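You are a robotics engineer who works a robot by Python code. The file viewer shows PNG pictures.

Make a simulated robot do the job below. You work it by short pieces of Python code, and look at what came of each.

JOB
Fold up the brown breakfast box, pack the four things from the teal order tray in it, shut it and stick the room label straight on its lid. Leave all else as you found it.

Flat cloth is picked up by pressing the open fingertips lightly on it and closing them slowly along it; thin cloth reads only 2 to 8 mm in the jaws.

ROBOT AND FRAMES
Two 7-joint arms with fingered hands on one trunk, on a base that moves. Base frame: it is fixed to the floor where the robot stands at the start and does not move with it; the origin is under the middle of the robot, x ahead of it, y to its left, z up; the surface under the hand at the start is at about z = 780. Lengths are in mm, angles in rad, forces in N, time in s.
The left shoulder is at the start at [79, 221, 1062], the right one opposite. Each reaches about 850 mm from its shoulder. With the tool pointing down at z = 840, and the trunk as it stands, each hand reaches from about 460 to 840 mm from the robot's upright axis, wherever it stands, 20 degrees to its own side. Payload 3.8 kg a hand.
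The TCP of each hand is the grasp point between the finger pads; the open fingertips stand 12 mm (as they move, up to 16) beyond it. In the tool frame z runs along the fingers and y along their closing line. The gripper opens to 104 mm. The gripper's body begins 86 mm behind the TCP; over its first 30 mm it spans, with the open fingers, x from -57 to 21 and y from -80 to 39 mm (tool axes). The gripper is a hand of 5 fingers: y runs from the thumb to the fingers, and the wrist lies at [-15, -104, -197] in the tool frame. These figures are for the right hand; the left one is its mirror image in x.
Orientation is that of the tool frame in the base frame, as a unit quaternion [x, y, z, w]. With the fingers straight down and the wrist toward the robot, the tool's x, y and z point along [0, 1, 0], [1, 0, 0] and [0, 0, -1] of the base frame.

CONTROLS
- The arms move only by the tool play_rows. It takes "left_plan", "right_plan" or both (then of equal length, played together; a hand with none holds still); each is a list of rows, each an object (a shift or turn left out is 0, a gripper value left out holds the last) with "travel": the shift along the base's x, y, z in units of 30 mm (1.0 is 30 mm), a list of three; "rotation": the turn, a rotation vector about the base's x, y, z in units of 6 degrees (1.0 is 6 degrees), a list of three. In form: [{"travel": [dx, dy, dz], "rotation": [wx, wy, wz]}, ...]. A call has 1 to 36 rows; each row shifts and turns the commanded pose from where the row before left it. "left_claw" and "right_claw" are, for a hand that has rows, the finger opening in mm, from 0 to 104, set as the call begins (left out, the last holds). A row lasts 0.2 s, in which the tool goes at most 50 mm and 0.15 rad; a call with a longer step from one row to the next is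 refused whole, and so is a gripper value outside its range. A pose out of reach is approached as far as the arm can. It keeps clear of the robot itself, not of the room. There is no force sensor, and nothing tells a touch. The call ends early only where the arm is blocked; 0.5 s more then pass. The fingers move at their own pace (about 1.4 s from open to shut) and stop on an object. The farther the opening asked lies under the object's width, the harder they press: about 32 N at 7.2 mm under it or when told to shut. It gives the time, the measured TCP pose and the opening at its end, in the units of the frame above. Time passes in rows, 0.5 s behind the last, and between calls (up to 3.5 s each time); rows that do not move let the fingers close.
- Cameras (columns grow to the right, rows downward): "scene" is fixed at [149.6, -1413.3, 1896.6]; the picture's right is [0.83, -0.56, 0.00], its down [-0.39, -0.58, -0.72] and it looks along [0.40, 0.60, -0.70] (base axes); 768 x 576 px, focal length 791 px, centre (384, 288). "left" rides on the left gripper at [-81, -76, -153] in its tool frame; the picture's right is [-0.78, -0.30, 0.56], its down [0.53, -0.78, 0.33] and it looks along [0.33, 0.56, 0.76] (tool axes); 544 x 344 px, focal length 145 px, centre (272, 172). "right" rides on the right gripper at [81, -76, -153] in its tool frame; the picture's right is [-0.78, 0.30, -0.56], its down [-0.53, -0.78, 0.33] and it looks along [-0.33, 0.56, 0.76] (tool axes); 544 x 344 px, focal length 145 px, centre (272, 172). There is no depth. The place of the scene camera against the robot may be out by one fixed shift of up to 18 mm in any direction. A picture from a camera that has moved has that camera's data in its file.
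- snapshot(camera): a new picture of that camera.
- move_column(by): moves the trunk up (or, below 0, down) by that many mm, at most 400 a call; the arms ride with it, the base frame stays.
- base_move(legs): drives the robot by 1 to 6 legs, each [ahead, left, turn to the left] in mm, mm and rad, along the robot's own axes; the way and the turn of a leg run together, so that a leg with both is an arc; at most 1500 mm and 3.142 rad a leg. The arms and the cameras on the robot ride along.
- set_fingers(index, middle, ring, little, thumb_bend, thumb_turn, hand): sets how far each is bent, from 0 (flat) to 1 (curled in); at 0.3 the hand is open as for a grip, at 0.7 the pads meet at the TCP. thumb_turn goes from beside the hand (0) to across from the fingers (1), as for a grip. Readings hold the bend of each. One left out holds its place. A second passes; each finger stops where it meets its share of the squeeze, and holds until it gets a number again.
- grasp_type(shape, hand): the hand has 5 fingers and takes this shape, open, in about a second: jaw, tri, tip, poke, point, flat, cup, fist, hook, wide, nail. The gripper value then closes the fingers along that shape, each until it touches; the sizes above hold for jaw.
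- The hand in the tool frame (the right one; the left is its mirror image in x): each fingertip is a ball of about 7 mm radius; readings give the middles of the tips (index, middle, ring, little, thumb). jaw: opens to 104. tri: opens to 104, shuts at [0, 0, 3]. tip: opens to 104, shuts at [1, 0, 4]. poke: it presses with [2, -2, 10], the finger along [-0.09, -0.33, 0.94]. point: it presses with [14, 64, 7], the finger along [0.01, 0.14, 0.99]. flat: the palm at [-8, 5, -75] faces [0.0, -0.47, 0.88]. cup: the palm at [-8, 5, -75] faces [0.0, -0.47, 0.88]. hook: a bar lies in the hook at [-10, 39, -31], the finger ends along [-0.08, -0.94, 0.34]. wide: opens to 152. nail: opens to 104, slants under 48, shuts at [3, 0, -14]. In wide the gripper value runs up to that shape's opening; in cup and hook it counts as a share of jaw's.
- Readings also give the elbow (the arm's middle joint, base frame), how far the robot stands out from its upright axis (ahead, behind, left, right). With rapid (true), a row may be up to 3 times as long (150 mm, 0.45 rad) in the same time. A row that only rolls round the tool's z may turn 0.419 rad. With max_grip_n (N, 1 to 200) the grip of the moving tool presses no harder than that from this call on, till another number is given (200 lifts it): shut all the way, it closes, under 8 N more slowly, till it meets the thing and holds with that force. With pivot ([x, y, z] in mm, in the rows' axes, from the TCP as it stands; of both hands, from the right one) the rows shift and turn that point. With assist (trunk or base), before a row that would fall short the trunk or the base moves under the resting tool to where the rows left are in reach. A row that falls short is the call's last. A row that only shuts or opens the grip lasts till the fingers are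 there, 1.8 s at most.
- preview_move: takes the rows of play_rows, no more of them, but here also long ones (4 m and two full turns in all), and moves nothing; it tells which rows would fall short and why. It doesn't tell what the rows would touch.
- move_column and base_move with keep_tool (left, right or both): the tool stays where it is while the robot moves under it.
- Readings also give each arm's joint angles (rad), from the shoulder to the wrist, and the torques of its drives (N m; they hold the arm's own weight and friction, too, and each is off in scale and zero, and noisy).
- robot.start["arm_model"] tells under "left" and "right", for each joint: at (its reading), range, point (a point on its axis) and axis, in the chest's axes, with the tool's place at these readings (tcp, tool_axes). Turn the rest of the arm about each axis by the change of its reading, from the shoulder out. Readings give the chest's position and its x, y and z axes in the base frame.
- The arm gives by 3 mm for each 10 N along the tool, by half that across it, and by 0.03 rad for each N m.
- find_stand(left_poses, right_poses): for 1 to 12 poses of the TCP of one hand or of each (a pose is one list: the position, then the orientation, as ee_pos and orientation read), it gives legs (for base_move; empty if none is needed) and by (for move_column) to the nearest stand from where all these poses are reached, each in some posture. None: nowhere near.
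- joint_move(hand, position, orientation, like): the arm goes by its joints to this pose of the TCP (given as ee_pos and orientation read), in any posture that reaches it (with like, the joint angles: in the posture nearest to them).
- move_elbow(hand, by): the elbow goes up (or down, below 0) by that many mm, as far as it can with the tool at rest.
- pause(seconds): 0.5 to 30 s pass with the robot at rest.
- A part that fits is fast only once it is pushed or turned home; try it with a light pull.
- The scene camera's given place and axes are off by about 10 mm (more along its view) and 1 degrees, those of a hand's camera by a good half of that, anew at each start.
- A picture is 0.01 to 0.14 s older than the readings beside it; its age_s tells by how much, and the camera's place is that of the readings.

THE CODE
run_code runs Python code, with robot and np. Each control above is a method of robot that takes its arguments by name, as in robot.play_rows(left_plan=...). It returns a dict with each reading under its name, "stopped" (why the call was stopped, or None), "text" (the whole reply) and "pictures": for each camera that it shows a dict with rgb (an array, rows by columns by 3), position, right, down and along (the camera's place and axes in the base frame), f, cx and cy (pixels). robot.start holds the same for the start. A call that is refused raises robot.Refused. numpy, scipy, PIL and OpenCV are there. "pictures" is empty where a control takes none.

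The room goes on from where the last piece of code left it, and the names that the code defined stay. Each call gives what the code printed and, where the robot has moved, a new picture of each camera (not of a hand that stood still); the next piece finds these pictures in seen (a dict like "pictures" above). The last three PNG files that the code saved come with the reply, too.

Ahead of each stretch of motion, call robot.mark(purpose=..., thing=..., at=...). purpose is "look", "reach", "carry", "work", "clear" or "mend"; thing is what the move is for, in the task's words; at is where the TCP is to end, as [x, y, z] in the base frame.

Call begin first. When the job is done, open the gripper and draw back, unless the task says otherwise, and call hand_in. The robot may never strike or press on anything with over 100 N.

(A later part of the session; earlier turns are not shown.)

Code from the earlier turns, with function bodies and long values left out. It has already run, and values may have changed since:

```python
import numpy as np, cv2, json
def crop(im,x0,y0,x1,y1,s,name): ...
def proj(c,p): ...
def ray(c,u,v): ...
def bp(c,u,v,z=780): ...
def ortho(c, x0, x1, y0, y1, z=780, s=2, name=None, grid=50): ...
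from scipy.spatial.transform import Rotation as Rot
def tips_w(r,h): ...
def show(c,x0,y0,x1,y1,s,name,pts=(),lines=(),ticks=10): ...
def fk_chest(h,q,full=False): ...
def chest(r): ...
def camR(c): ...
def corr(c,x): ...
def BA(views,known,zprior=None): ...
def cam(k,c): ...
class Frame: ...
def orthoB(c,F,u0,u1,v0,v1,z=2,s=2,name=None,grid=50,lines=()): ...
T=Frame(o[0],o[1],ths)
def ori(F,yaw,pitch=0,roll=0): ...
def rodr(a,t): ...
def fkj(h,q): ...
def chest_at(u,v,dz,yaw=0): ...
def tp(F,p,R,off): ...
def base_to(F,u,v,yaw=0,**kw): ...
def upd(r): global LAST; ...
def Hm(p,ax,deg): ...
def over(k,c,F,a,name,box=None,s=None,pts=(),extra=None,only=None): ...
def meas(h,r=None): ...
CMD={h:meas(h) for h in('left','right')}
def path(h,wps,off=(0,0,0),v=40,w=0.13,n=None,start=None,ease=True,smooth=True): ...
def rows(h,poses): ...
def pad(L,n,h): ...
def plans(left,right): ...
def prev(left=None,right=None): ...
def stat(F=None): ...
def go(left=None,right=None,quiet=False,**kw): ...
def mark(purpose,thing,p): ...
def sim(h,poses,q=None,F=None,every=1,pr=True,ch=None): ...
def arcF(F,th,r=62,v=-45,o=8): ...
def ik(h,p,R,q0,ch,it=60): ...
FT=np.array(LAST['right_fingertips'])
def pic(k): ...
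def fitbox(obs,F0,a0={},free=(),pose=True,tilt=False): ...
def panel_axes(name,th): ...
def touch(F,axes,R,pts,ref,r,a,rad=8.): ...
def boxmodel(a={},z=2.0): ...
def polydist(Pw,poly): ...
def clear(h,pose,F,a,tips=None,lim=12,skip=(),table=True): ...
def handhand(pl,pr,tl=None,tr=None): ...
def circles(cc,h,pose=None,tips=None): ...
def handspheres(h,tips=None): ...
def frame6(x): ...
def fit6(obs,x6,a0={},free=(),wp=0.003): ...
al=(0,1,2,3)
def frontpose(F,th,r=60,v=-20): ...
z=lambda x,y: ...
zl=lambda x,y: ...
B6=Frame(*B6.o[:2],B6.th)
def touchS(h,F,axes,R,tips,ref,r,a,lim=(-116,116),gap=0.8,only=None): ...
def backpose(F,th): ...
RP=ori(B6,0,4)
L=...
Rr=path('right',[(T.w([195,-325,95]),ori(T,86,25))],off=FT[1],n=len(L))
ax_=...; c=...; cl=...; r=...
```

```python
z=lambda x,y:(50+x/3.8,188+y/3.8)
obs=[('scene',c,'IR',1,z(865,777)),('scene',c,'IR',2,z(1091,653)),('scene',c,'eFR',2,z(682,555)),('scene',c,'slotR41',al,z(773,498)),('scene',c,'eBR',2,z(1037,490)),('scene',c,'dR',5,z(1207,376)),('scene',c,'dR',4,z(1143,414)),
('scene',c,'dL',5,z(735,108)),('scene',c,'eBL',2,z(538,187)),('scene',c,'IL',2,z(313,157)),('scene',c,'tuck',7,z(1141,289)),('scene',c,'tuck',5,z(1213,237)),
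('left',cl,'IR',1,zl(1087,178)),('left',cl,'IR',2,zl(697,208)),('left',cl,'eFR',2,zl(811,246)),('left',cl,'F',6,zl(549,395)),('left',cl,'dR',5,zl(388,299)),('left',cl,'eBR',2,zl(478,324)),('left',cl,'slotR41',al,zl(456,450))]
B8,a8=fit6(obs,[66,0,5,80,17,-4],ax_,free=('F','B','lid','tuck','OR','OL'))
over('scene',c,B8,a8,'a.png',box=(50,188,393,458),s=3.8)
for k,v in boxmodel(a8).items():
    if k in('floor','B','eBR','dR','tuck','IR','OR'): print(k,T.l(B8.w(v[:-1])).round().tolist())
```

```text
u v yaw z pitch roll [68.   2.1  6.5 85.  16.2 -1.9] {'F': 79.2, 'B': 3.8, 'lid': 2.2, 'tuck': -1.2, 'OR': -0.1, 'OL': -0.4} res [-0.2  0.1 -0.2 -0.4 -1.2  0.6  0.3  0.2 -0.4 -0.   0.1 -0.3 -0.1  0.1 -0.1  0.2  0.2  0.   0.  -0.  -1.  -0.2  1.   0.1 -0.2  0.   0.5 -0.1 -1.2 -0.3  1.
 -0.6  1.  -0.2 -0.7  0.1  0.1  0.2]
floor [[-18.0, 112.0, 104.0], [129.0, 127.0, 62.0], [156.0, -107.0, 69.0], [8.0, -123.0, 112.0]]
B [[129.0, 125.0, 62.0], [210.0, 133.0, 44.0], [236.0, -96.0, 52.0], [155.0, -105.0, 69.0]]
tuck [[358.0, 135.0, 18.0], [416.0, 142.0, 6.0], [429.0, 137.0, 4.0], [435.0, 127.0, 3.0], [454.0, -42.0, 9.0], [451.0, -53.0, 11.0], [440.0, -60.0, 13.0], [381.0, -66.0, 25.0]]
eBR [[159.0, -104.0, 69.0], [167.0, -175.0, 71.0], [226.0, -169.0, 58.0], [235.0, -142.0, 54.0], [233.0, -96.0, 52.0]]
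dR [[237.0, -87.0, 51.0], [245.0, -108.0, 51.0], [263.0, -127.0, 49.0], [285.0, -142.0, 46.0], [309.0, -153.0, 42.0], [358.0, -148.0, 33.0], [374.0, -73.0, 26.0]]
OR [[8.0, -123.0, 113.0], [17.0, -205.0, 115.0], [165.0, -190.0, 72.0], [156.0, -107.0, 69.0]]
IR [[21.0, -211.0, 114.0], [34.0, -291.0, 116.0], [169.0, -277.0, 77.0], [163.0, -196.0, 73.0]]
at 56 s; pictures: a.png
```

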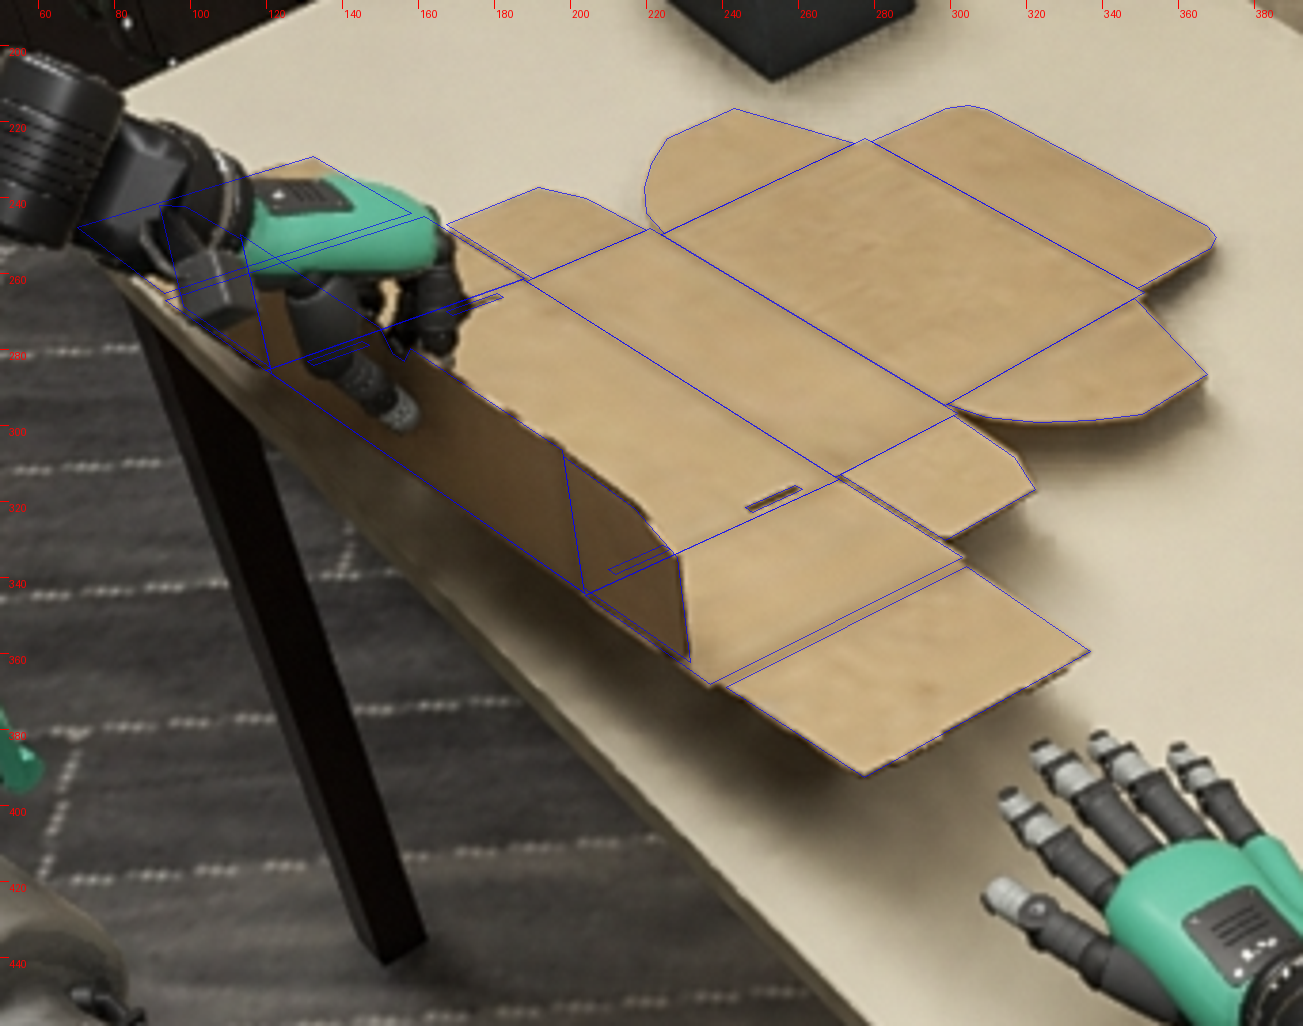

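```python
L=path('left',[(T.w([2,-5,152]),ori(T,-7.5,2,-4))],n=4)
B8b=frame6([67,0,0,85,16.2,-1.9])
Rr=path('right',[(T.w([135,-322,40]),ori(T,72,24)),(T.w([180,-255,14]),ori(T,74,25)),(T.w([212,-180,12]),ori(T,82,25),30),(T.w([226,-112,12]),ori(T,86,25),25)],off=FT[1],v=36)
for i in range(len(Rr)): print(i,clear('right',Rr[i],B8 if i<2 else B8b,a8,FT,lim=12))
r=robot.preview_move(**plans(L,Rr));print(r['text'][:300])
_=sim('right',Rr,every=3)
```

```text
0 
1 
2 
3 
4 
5 idxT/table:4 th/table:4
6 idxT/table:3 th/table:3 litT/table:5 midT/table:6
7 idxT/table:2 th/table:3 litT/table:5 midT/table:5
8 idxT/table:2 th/table:3 litT/table:5 midT/table:5
9 idxT/table:2 th/table:3 litT/table:5 midT/table:5
10 idxT/table:2 th/table:3 litT/table:5 midT/table:5
11 idxT/table:2 th/table:3 litT/table:5 midT/table:5
every row is in reach
left fingertips at the last pose, as now bent (base frame): [[369.0, -405.0, 929.0], [367.0, -386.0, 929.0], [366.0, -370.0, 932.0], [364.0, -354.0, 943.0], [356.0, -399.0, 931.0]]
right fingertips at the last pose, as now bent (base frame): [[580.0, -483.0, 791.0], [602.0, -46
1 0.0 [ 1.    1.59 -1.1   1.06  2.78 -1.51 -1.88] mg 0.08 j 5 elb [-242. -475.  276.] wr [  50. -598.  186.]
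4 0.0 [ 0.93  1.4  -1.1   0.97  2.82 -1.33 -1.91] mg 0.04 j 5 elb [-212. -459.  233.] wr [  74. -561.  105.]
7 0.0 [ 1.05  1.12 -1.02  0.83  2.57 -1.34 -1.81] mg 0.29 j 5 elb [-161. -414.  191.] wr [ 144. -482.   85.]
10 0.0 [ 1.19  0.89 -0.99  0.66  2.39 -1.42 -1.78] mg 0.47 j 5 elb [-116. -361.  177.] wr [ 196. -411.   85.]
12 0.0 [ 1.22  0.8  -0.97  0.61  2.32 -1.43 -1.77] mg 0.54 j 5 elb [-103. -339.  173.] wr [ 212. -378.   85.]
at 56 s; pictures: scene
```

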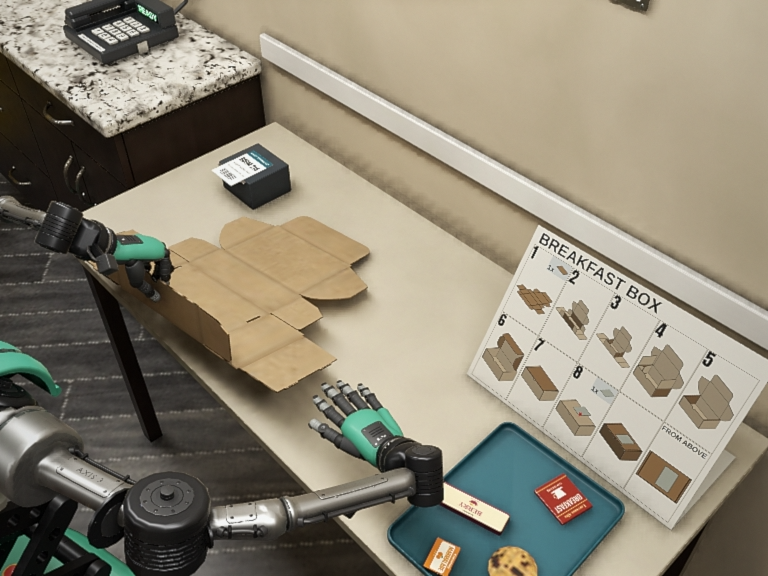

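```python
Rr=[(p+[0,0,1.0],R) for p,R in Rr]
mark('reach','back wall of the box',Rr[-1][0])
r=go(L,Rr)
c=pic('scene');cl=pic('left');cr=pic('right')
over('scene',c,B8b,a8,'a.png',box=(50,188,393,458),s=3.8)
over('right',cr,B8b,a8,'b.png',box=(120,0,400,240),s=4.5)
```

```text
left tcp [  2.5  -4.8 153. ] err [0.5 0.2 1. ] rot [-0.3  0.1 -0.2] w 0.0 bend [0.69, 0.71, 0.71, 0.72, 0.68, 1.0] 
   q [1.621, 0.239, -1.225, 1.967, 0.869, -1.627, 1.199] elb [-176.  342.  236.] 
   tips [[5.1, -12.4, 149.7], [7.3, 5.7, 148.2], [8.7, 22.6, 151.0], [9.5, 37.4, 162.8], [-5.6, -4.6, 150.9]]
right tcp [ 208.3 -201.   -45.3] err [-0.7 -1.9  3.7] rot [-0.6 -0.1 -0.3] w 0.0 bend [0.0, 0.0, 0.0, 0.0, 0.7, 0.0] 
   q [1.196, 0.831, -0.929, 0.672, 2.29, -1.408, -1.737] elb [-108. -349.  172.] 
   tips [[202.0, -123.6, 13.5], [225.6, -113.3, 15.8], [246.8, -124.6, 17.2], [266.9, -151.7, 20.0], [171.2, -166.1, 20.6]]
at 59 s; pictures: scene, right, left, a.png, b.png
```

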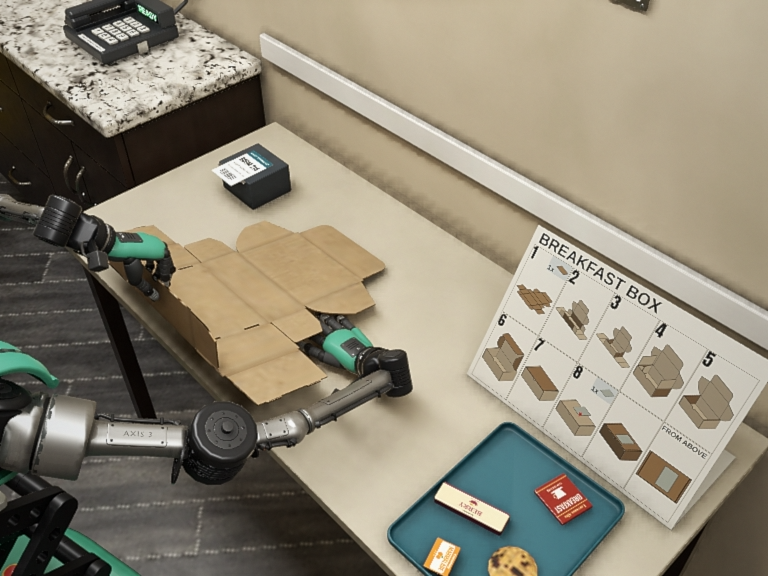

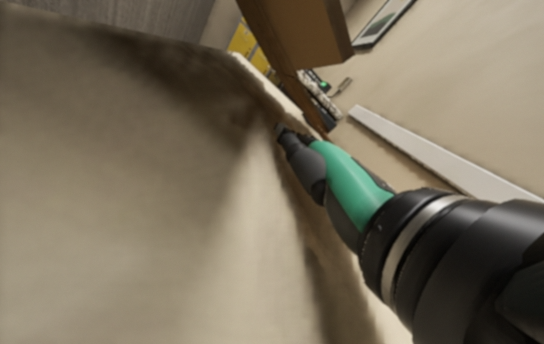

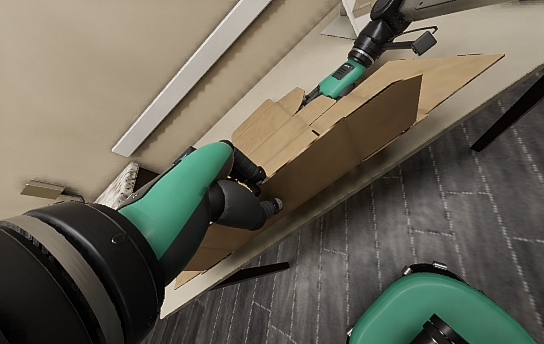

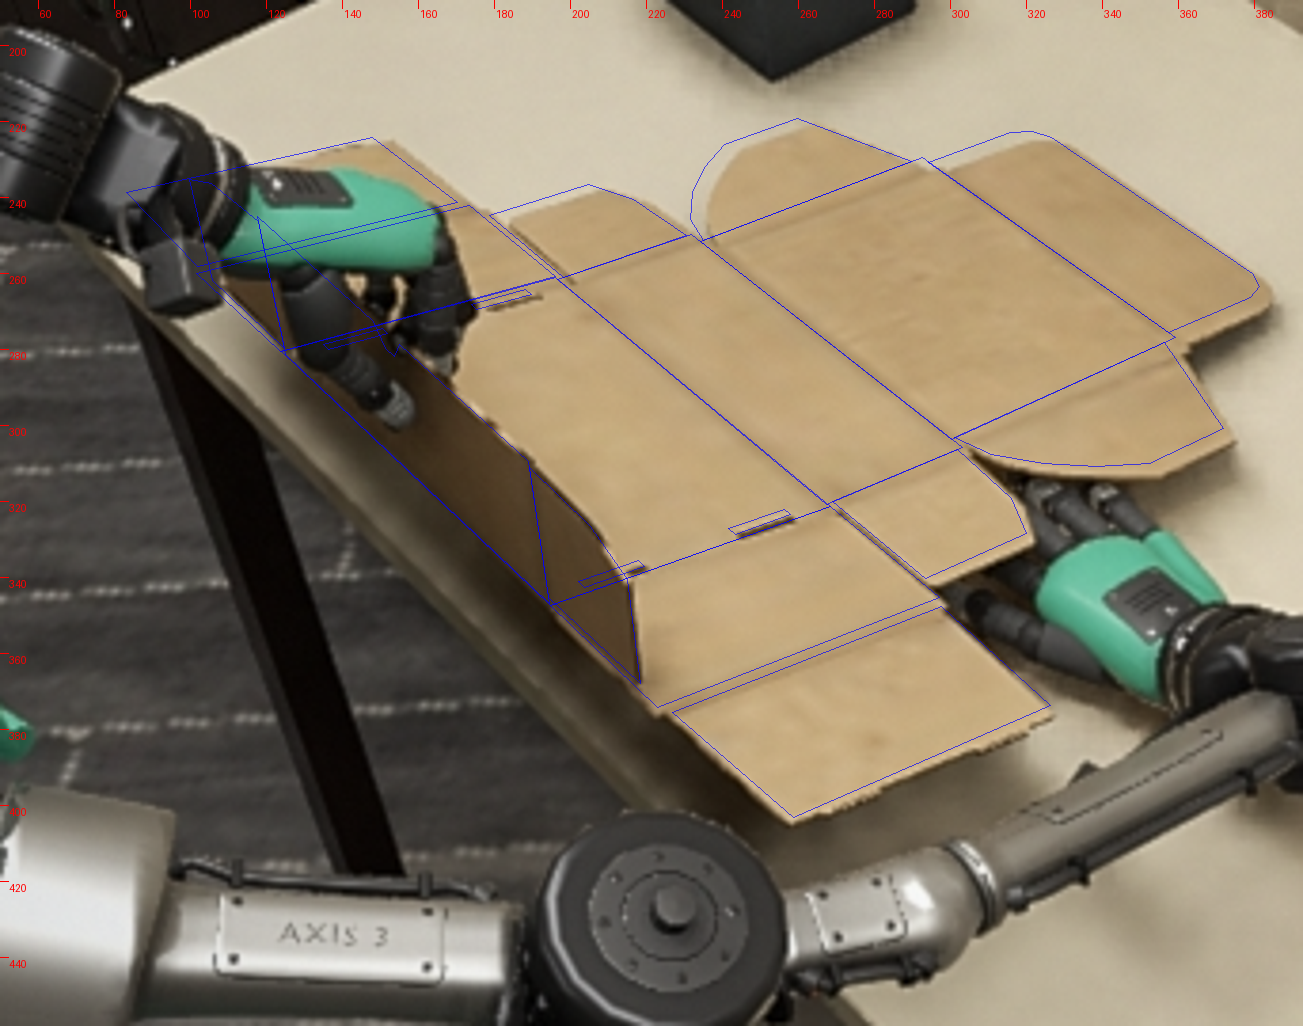

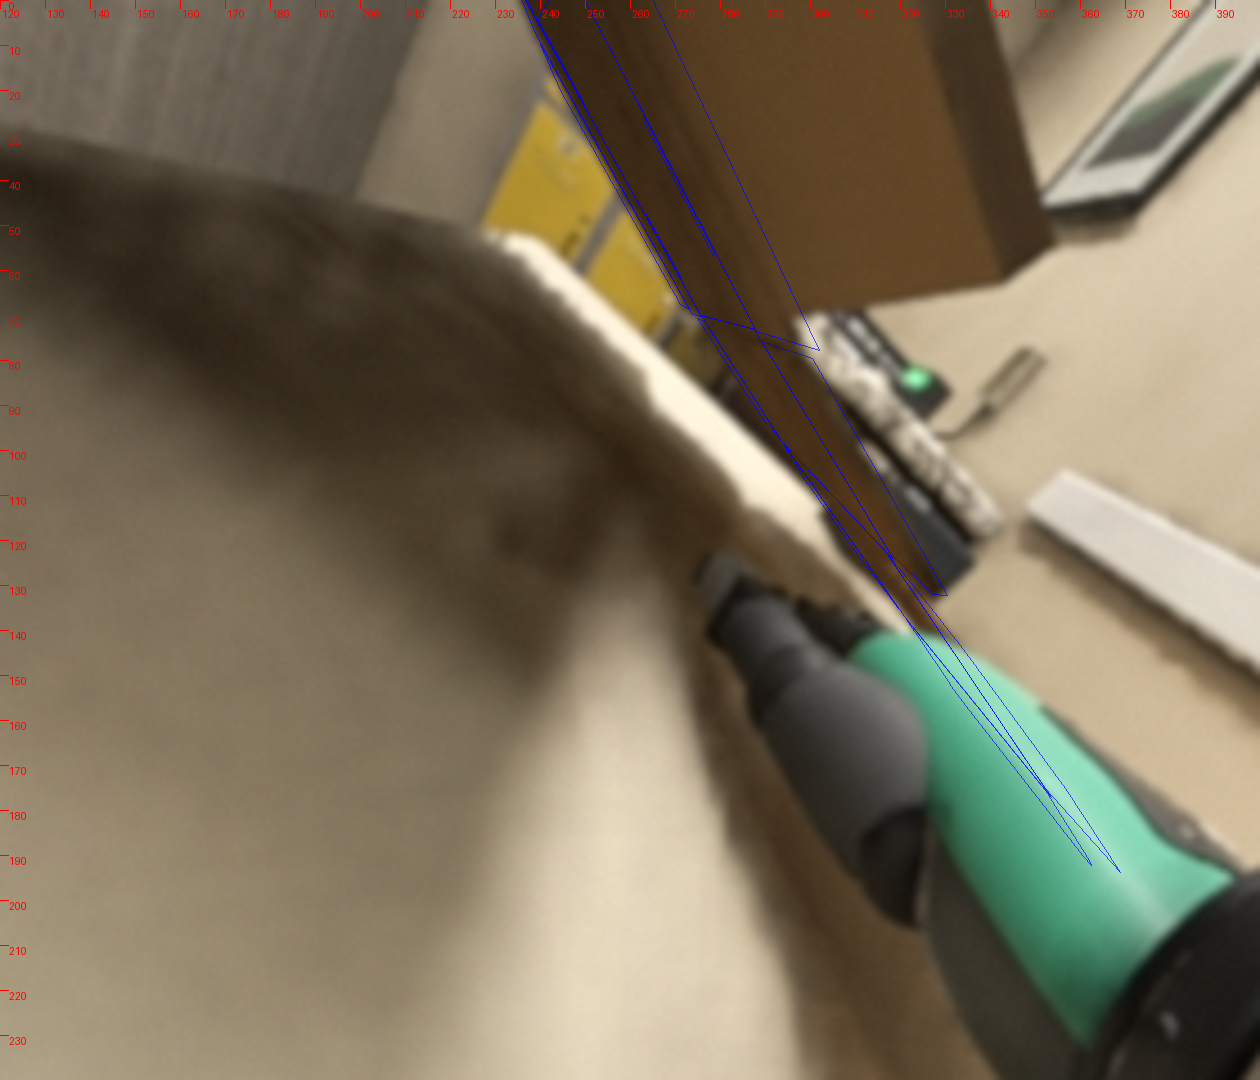

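```python
L=path('left',[(T.w([-4,-4,115]),ori(T,-5,3,-3)),(T.w([-14,-3,78]),ori(T,-2.5,4,-2)),(T.w([-19,-2,50]),ori(T,-1,4,-0.5))],v=15)
Rr=path('right',[(T.w([227,-100,14]),ori(T,87,23),6),(T.w([228,-70,14]),ori(T,88,23),10)],off=FT[1],n=6)
print(len(L));r=robot.preview_move(**plans(L,Rr));print(r['text'][:100])
if 'every row is in reach' in r['text']:
    mark('carry','brown breakfast box',L[-1][0])
    r=go(L,Rr)
    c=pic('scene');cl=pic('left');cr=pic('right')
    Bx=frame6([55,0,0,7,-7,0]);ax_={'F':90,'B':3,'lid':-5}
    over('scene',c,Bx,ax_,'a.png',box=(50,188,393,458),s=3.8)
    over('left',cl,Bx,ax_,'b.png',box=(180,0,544,344),s=3.4)
```

```text
8
every row is in reach
left fingertips at the last pose, as now bent (base frame): [[349.0, -404.0, 8
left tcp [-16.7  -2.3  51.3] err [ 2.3 -0.3  1.3] rot [-0.2  0.1 -0.5] w 0.0 bend [0.69, 0.71, 0.72, 0.72, 0.69, 1.0] 
   q [1.496, 0.246, -1.456, 2.039, 0.592, -1.635, 1.405] elb [-181.  339.  194.] 
   tips [[-13.1, -9.3, 47.6], [-12.9, 9.0, 47.3], [-16.2, 24.2, 50.5], [-15.2, 40.6, 64.3], [-25.3, -2.9, 47.3]]
right tcp [ 212.7 -161.1  -44.7] err [-1.2 -1.4  0.2] rot [-0.1 -0.2 -0.3] w 0.0 bend [0.0, 0.0, 0.0, 0.0, 0.7, 0.0] 
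   q [1.227, 0.778, -0.944, 0.71, 2.231, -1.372, -1.679] elb [-101. -334.  171.] 
   tips [[203.9, -82.5, 12.1], [226.6, -70.7, 13.8], [248.7, -81.8, 15.7], [269.8, -108.1, 19.1], [174.6, -125.7, 20.3]]
at 61 s; pictures: scene, right, left, a.png, b.png
```

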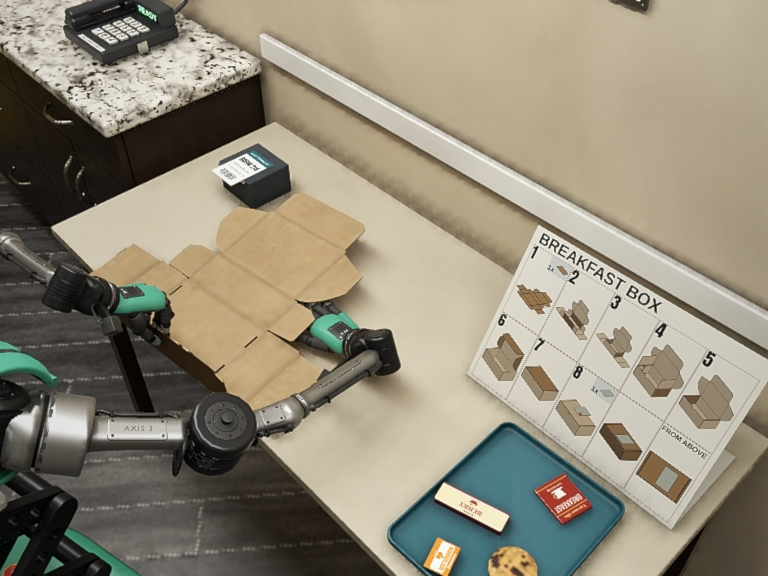

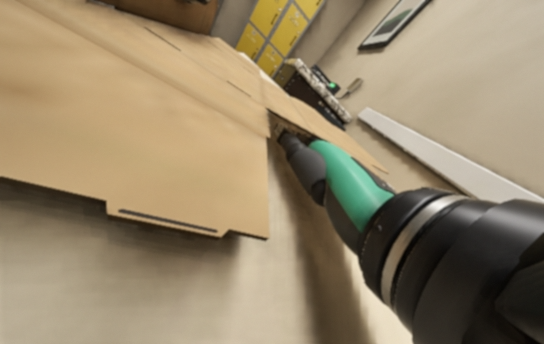

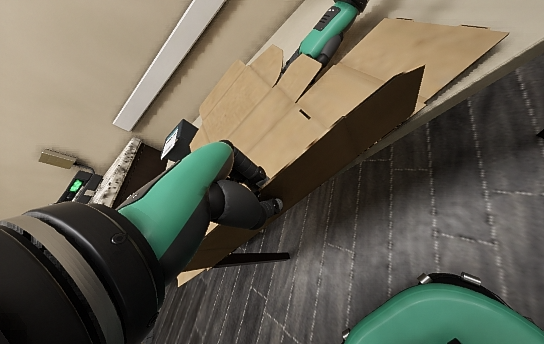

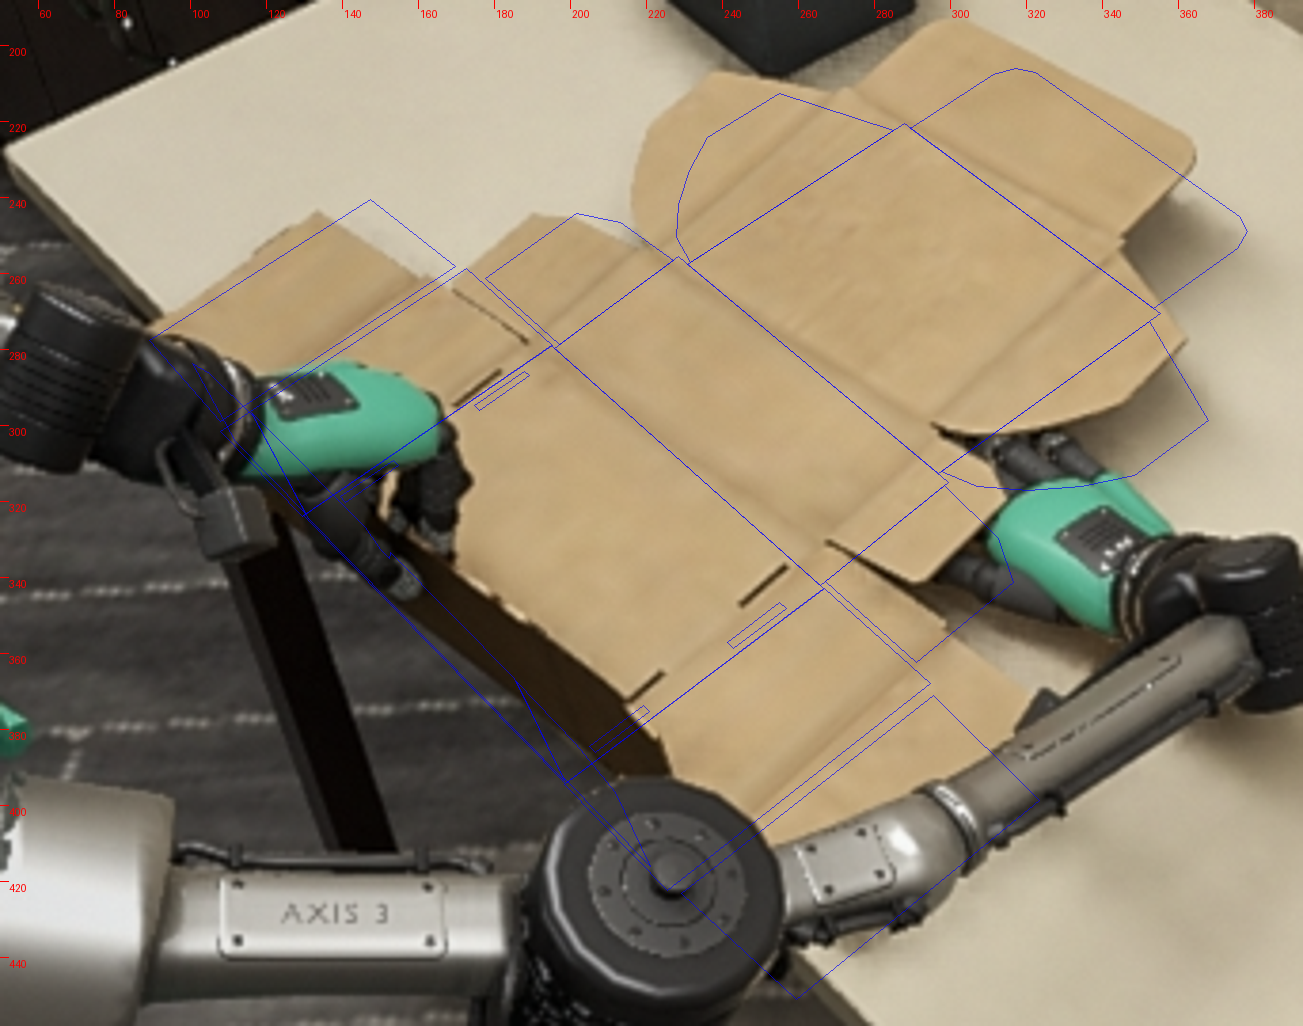

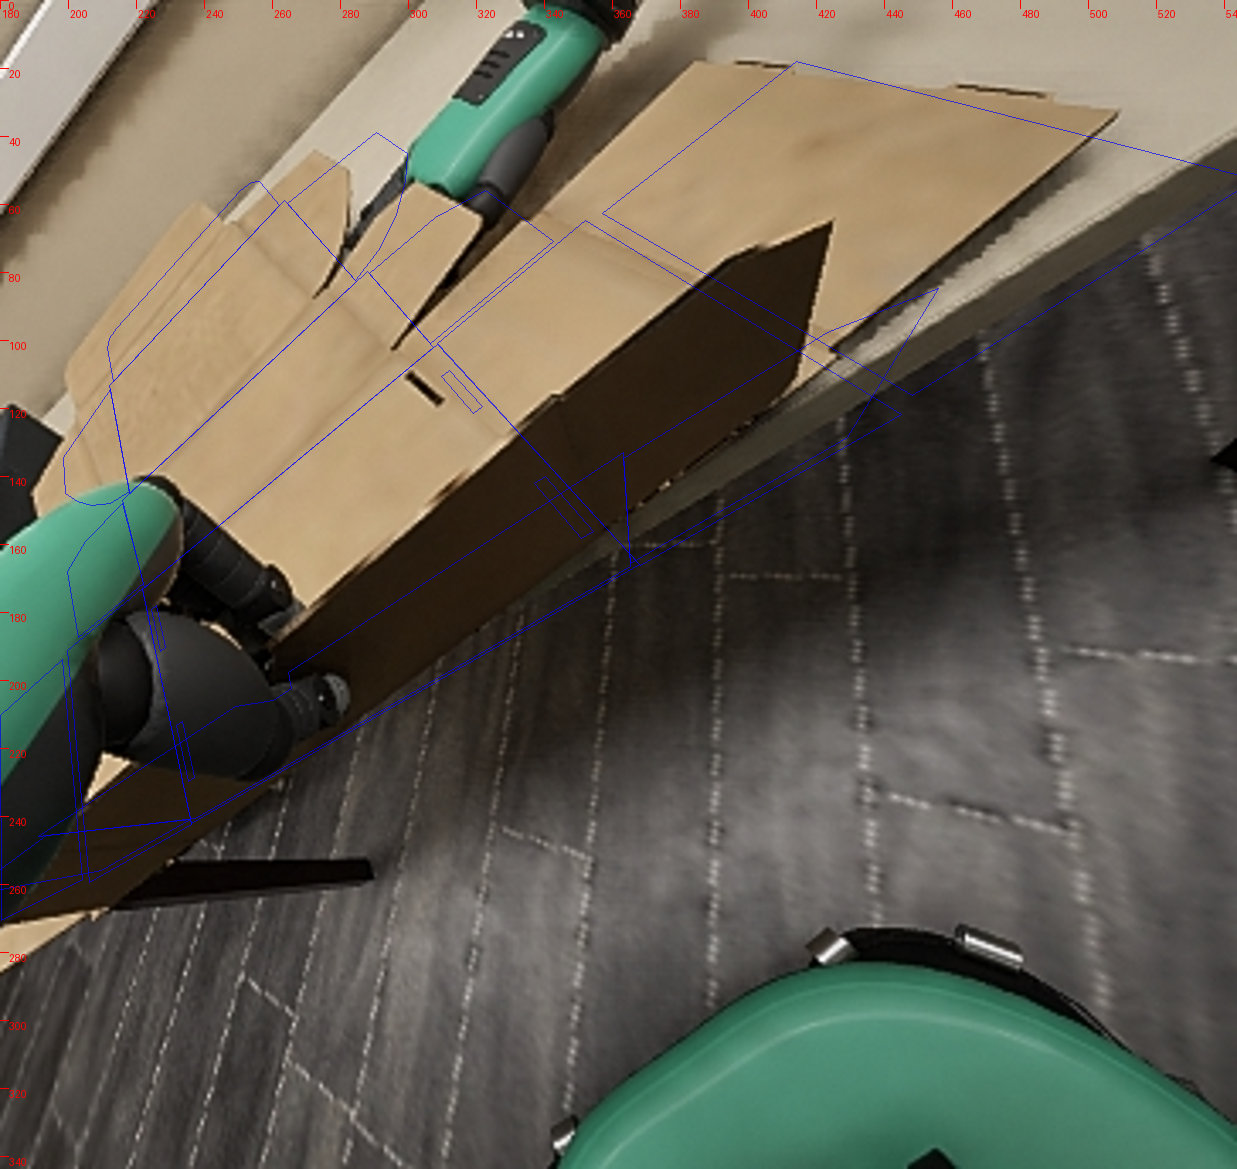

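```python
obs=[('scene',c,'slotR41',al,z(764,586)),('scene',c,'dR',5,z(1187,342)),('scene',c,'dR',4,z(1123,404)),
('scene',c,'dL',5,z(712,70)),('scene',c,'eBL',2,z(533,212)),('scene',c,'IL',2,z(318,211)),('scene',c,'tuck',7,z(1121,236)),('scene',c,'tuck',5,z(1194,149)),('scene',c,'OR',2,z(946,626)),('scene',c,'eBR',1,z(919,583)),
('left',cl,'IR',1,zl(1120,111)),('left',cl,'IR',2,zl(697,62)),('left',cl,'eFR',2,zl(832,221)),('left',cl,'F',6,zl(556,395)),('left',cl,'dR',5,zl(315,150)),('left',cl,'eBR',2,zl(414,183)),('left',cl,'slotR41',al,zl(425,388)),('right',cr,'IR',2,(268,239))]
B9,a9=fit6(obs,[55,5,6,10,-7,0],ax_,free=('F','B','lid','tuck','OR','OL','eBR'))
dy=-np.degrees(B9.th-T.th)
L=path('left',[(T.w([-19,-2,50]),ori(T,-1+dy,4,-0.5))],n=3)
r=go(L)
c=pic('scene');cl=pic('left');cr=pic('right')
l=T.l(B9.o);e=Rot.from_matrix(Rot.from_euler('z',-B9.th).as_matrix()@B9.R).as_euler('yxz',degrees=True)
B9b=frame6([l[0]+0.5,l[1]+77*np.sin(np.radians(dy)),0,l[2],e[0],e[1]])
over('scene',c,B9b,a9,'a.png',box=(50,188,393,458),s=3.8)
over('left',cl,B9b,a9,'b.png',box=(180,0,544,344),s=3.4)
```

```text
u v yaw z pitch roll [58.2  9.   5.6 11.7 -5.3 -1.5] {'F': 90.4, 'B': 2.5, 'lid': 3.2, 'tuck': -0.7, 'OR': 0.3, 'OL': 0.7, 'eBR': 14.2} res [-0.5  0.1 -0.5  0.2 -0.8  0.9  1.  -0.5 -0.2  0.2 -0.   0.  -1.4  0.3  0.9 -0.1 -0.6  0.2 -0.8  0.4  0.1  0.1 -0.4  0.  -0.3 -0.3  0.2  0.3  0.1 -0.2  0.
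 -0.1 -1.1 -0.2  0.3  0.4]
left tcp [-19.3  -2.7  51.6] err [-0.3 -0.7  1.6] rot [-0.1 -0.   0. ] w 0.0 bend [0.69, 0.71, 0.72, 0.72, 0.68, 1.0] 
   q [1.51, 0.284, -1.464, 2.061, 0.616, -1.557, 1.337] elb [-183.  350.  197.] 
   tips [[-15.6, -9.1, 47.4], [-15.9, 8.7, 48.9], [-17.5, 24.5, 52.2], [-14.0, 39.9, 64.6], [-27.9, -2.5, 47.6]]
right tcp [ 212.8 -161.4  -44.7] err [-1.2 -1.7  0.2] rot [-0.2 -0.  -0.4] w 0.0 bend [0.0, 0.0, 0.0, 0.0, 0.7, 0.0] 
   q [1.227, 0.778, -0.944, 0.709, 2.232, -1.374, -1.679] elb [ -99. -334.  172.] 
   tips [[204.3, -81.9, 14.8], [226.9, -71.9, 13.8], [249.1, -82.0, 15.5], [270.1, -108.4, 18.9], [174.8, -125.9, 20.3]]
at 62 s; pictures: scene, left, a.png, b.png
```

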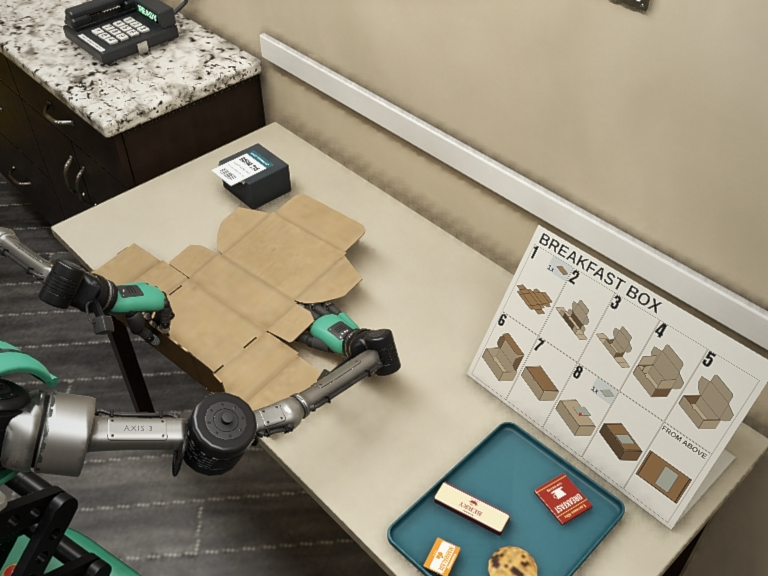

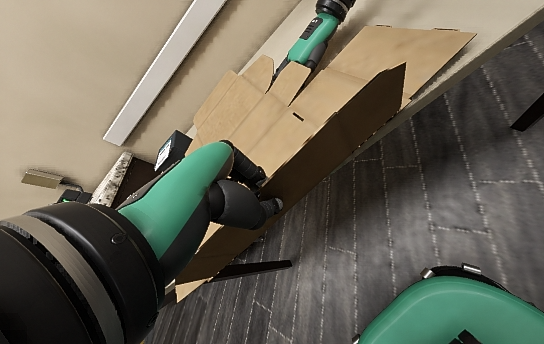

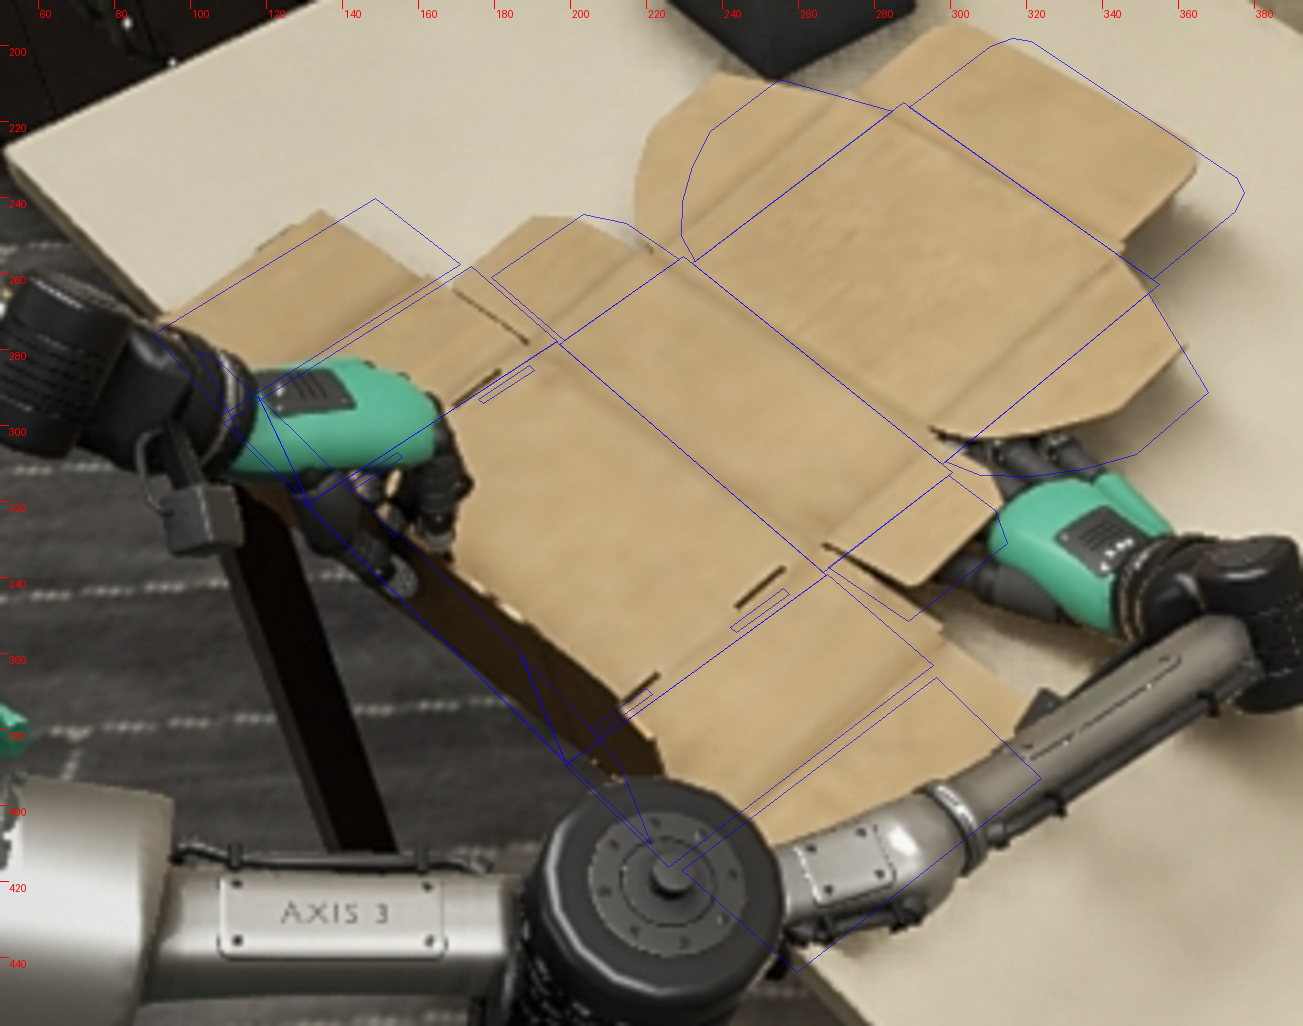

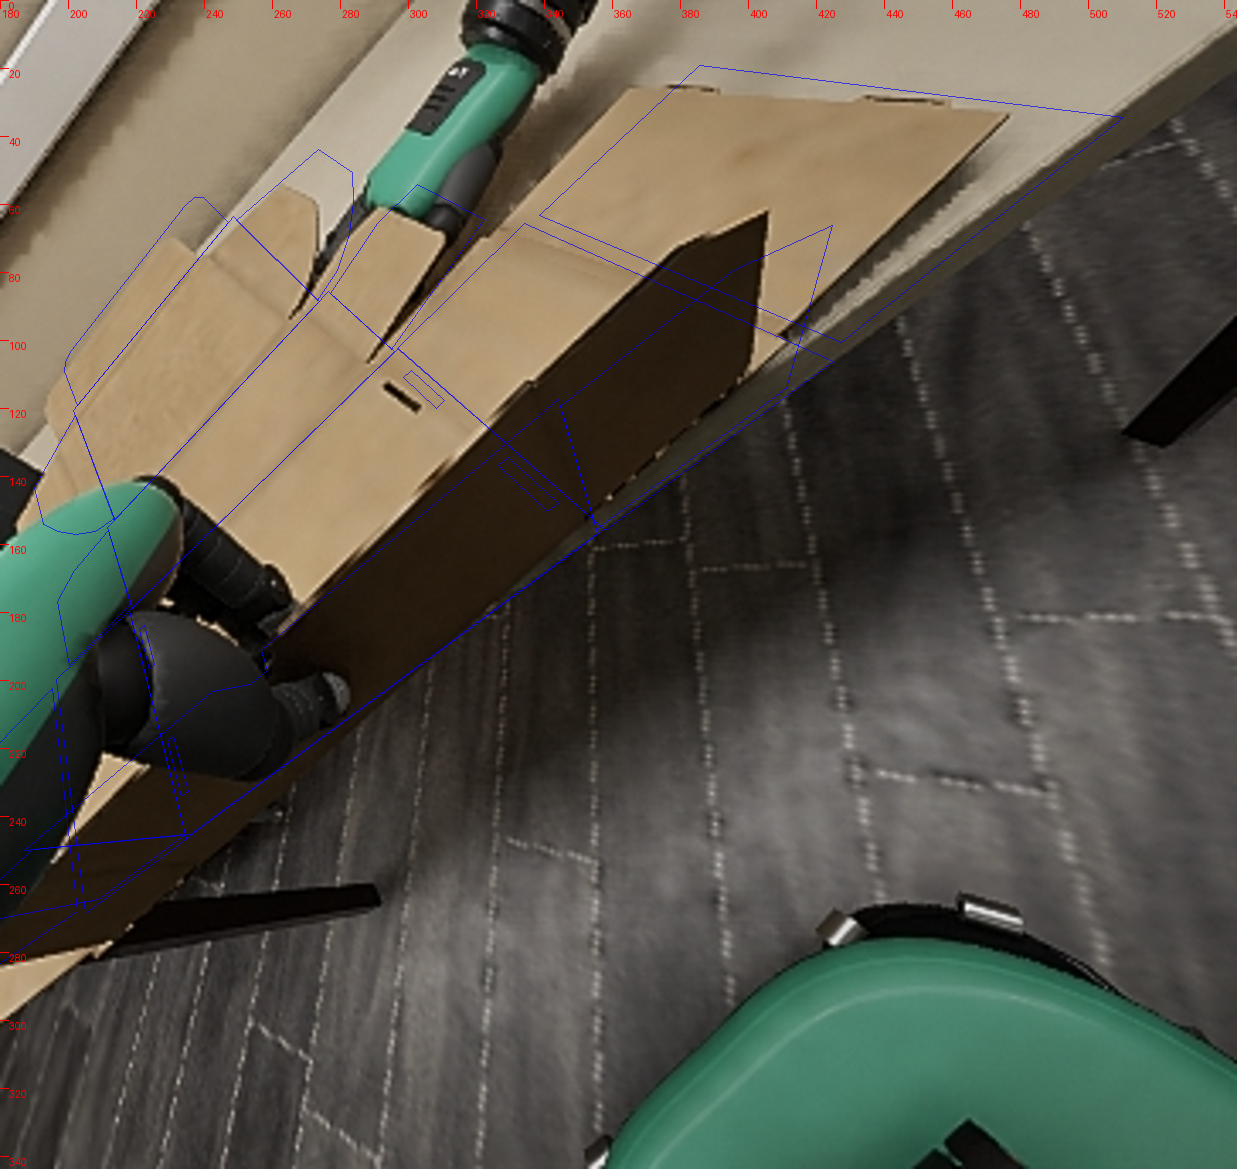

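```python
Rr=path('right',[(T.w([222,-93,15]),ori(T,84,23))],off=FT[1],n=4)
mark('work','brown breakfast box',Rr[-1][0])
r=go(None,Rr)
c=pic('scene');cl=pic('left');cr=pic('right')
over('scene',c,B9b,a9,'a.png',box=(50,188,393,458),s=3.8)
over('left',cl,B9b,a9,'b.png',box=(180,0,544,344),s=3.4)
```

```text
left tcp [-19.6  -3.   51.7] err [-0.6 -1.   1.7] rot [ 0.1 -0.1 -0.1] w 0.0 bend [0.7, 0.71, 0.72, 0.72, 0.68, 1.0] 
   q [1.51, 0.284, -1.464, 2.061, 0.618, -1.557, 1.335] elb [-183.  350.  197.] 
   tips [[-17.2, -10.1, 47.8], [-16.1, 8.4, 49.1], [-16.2, 23.7, 52.9], [-14.1, 39.6, 64.9], [-27.6, -2.4, 48.6]]
right tcp [ 200.8 -182.9  -43.3] err [-0.9 -1.4  0.6] rot [-0.3  0.1 -0. ] w 0.0 bend [0.0, 0.0, 0.0, 0.0, 0.7, 0.0] 
   q [1.129, 0.901, -0.904, 0.881, 2.267, -1.288, -1.621] elb [-126. -367.  171.] 
   tips [[197.5, -103.0, 16.2], [220.6, -94.5, 15.1], [242.1, -105.9, 16.8], [261.4, -133.6, 20.1], [165.3, -145.1, 21.8]]
at 64 s; pictures: scene, right, a.png, b.png
```

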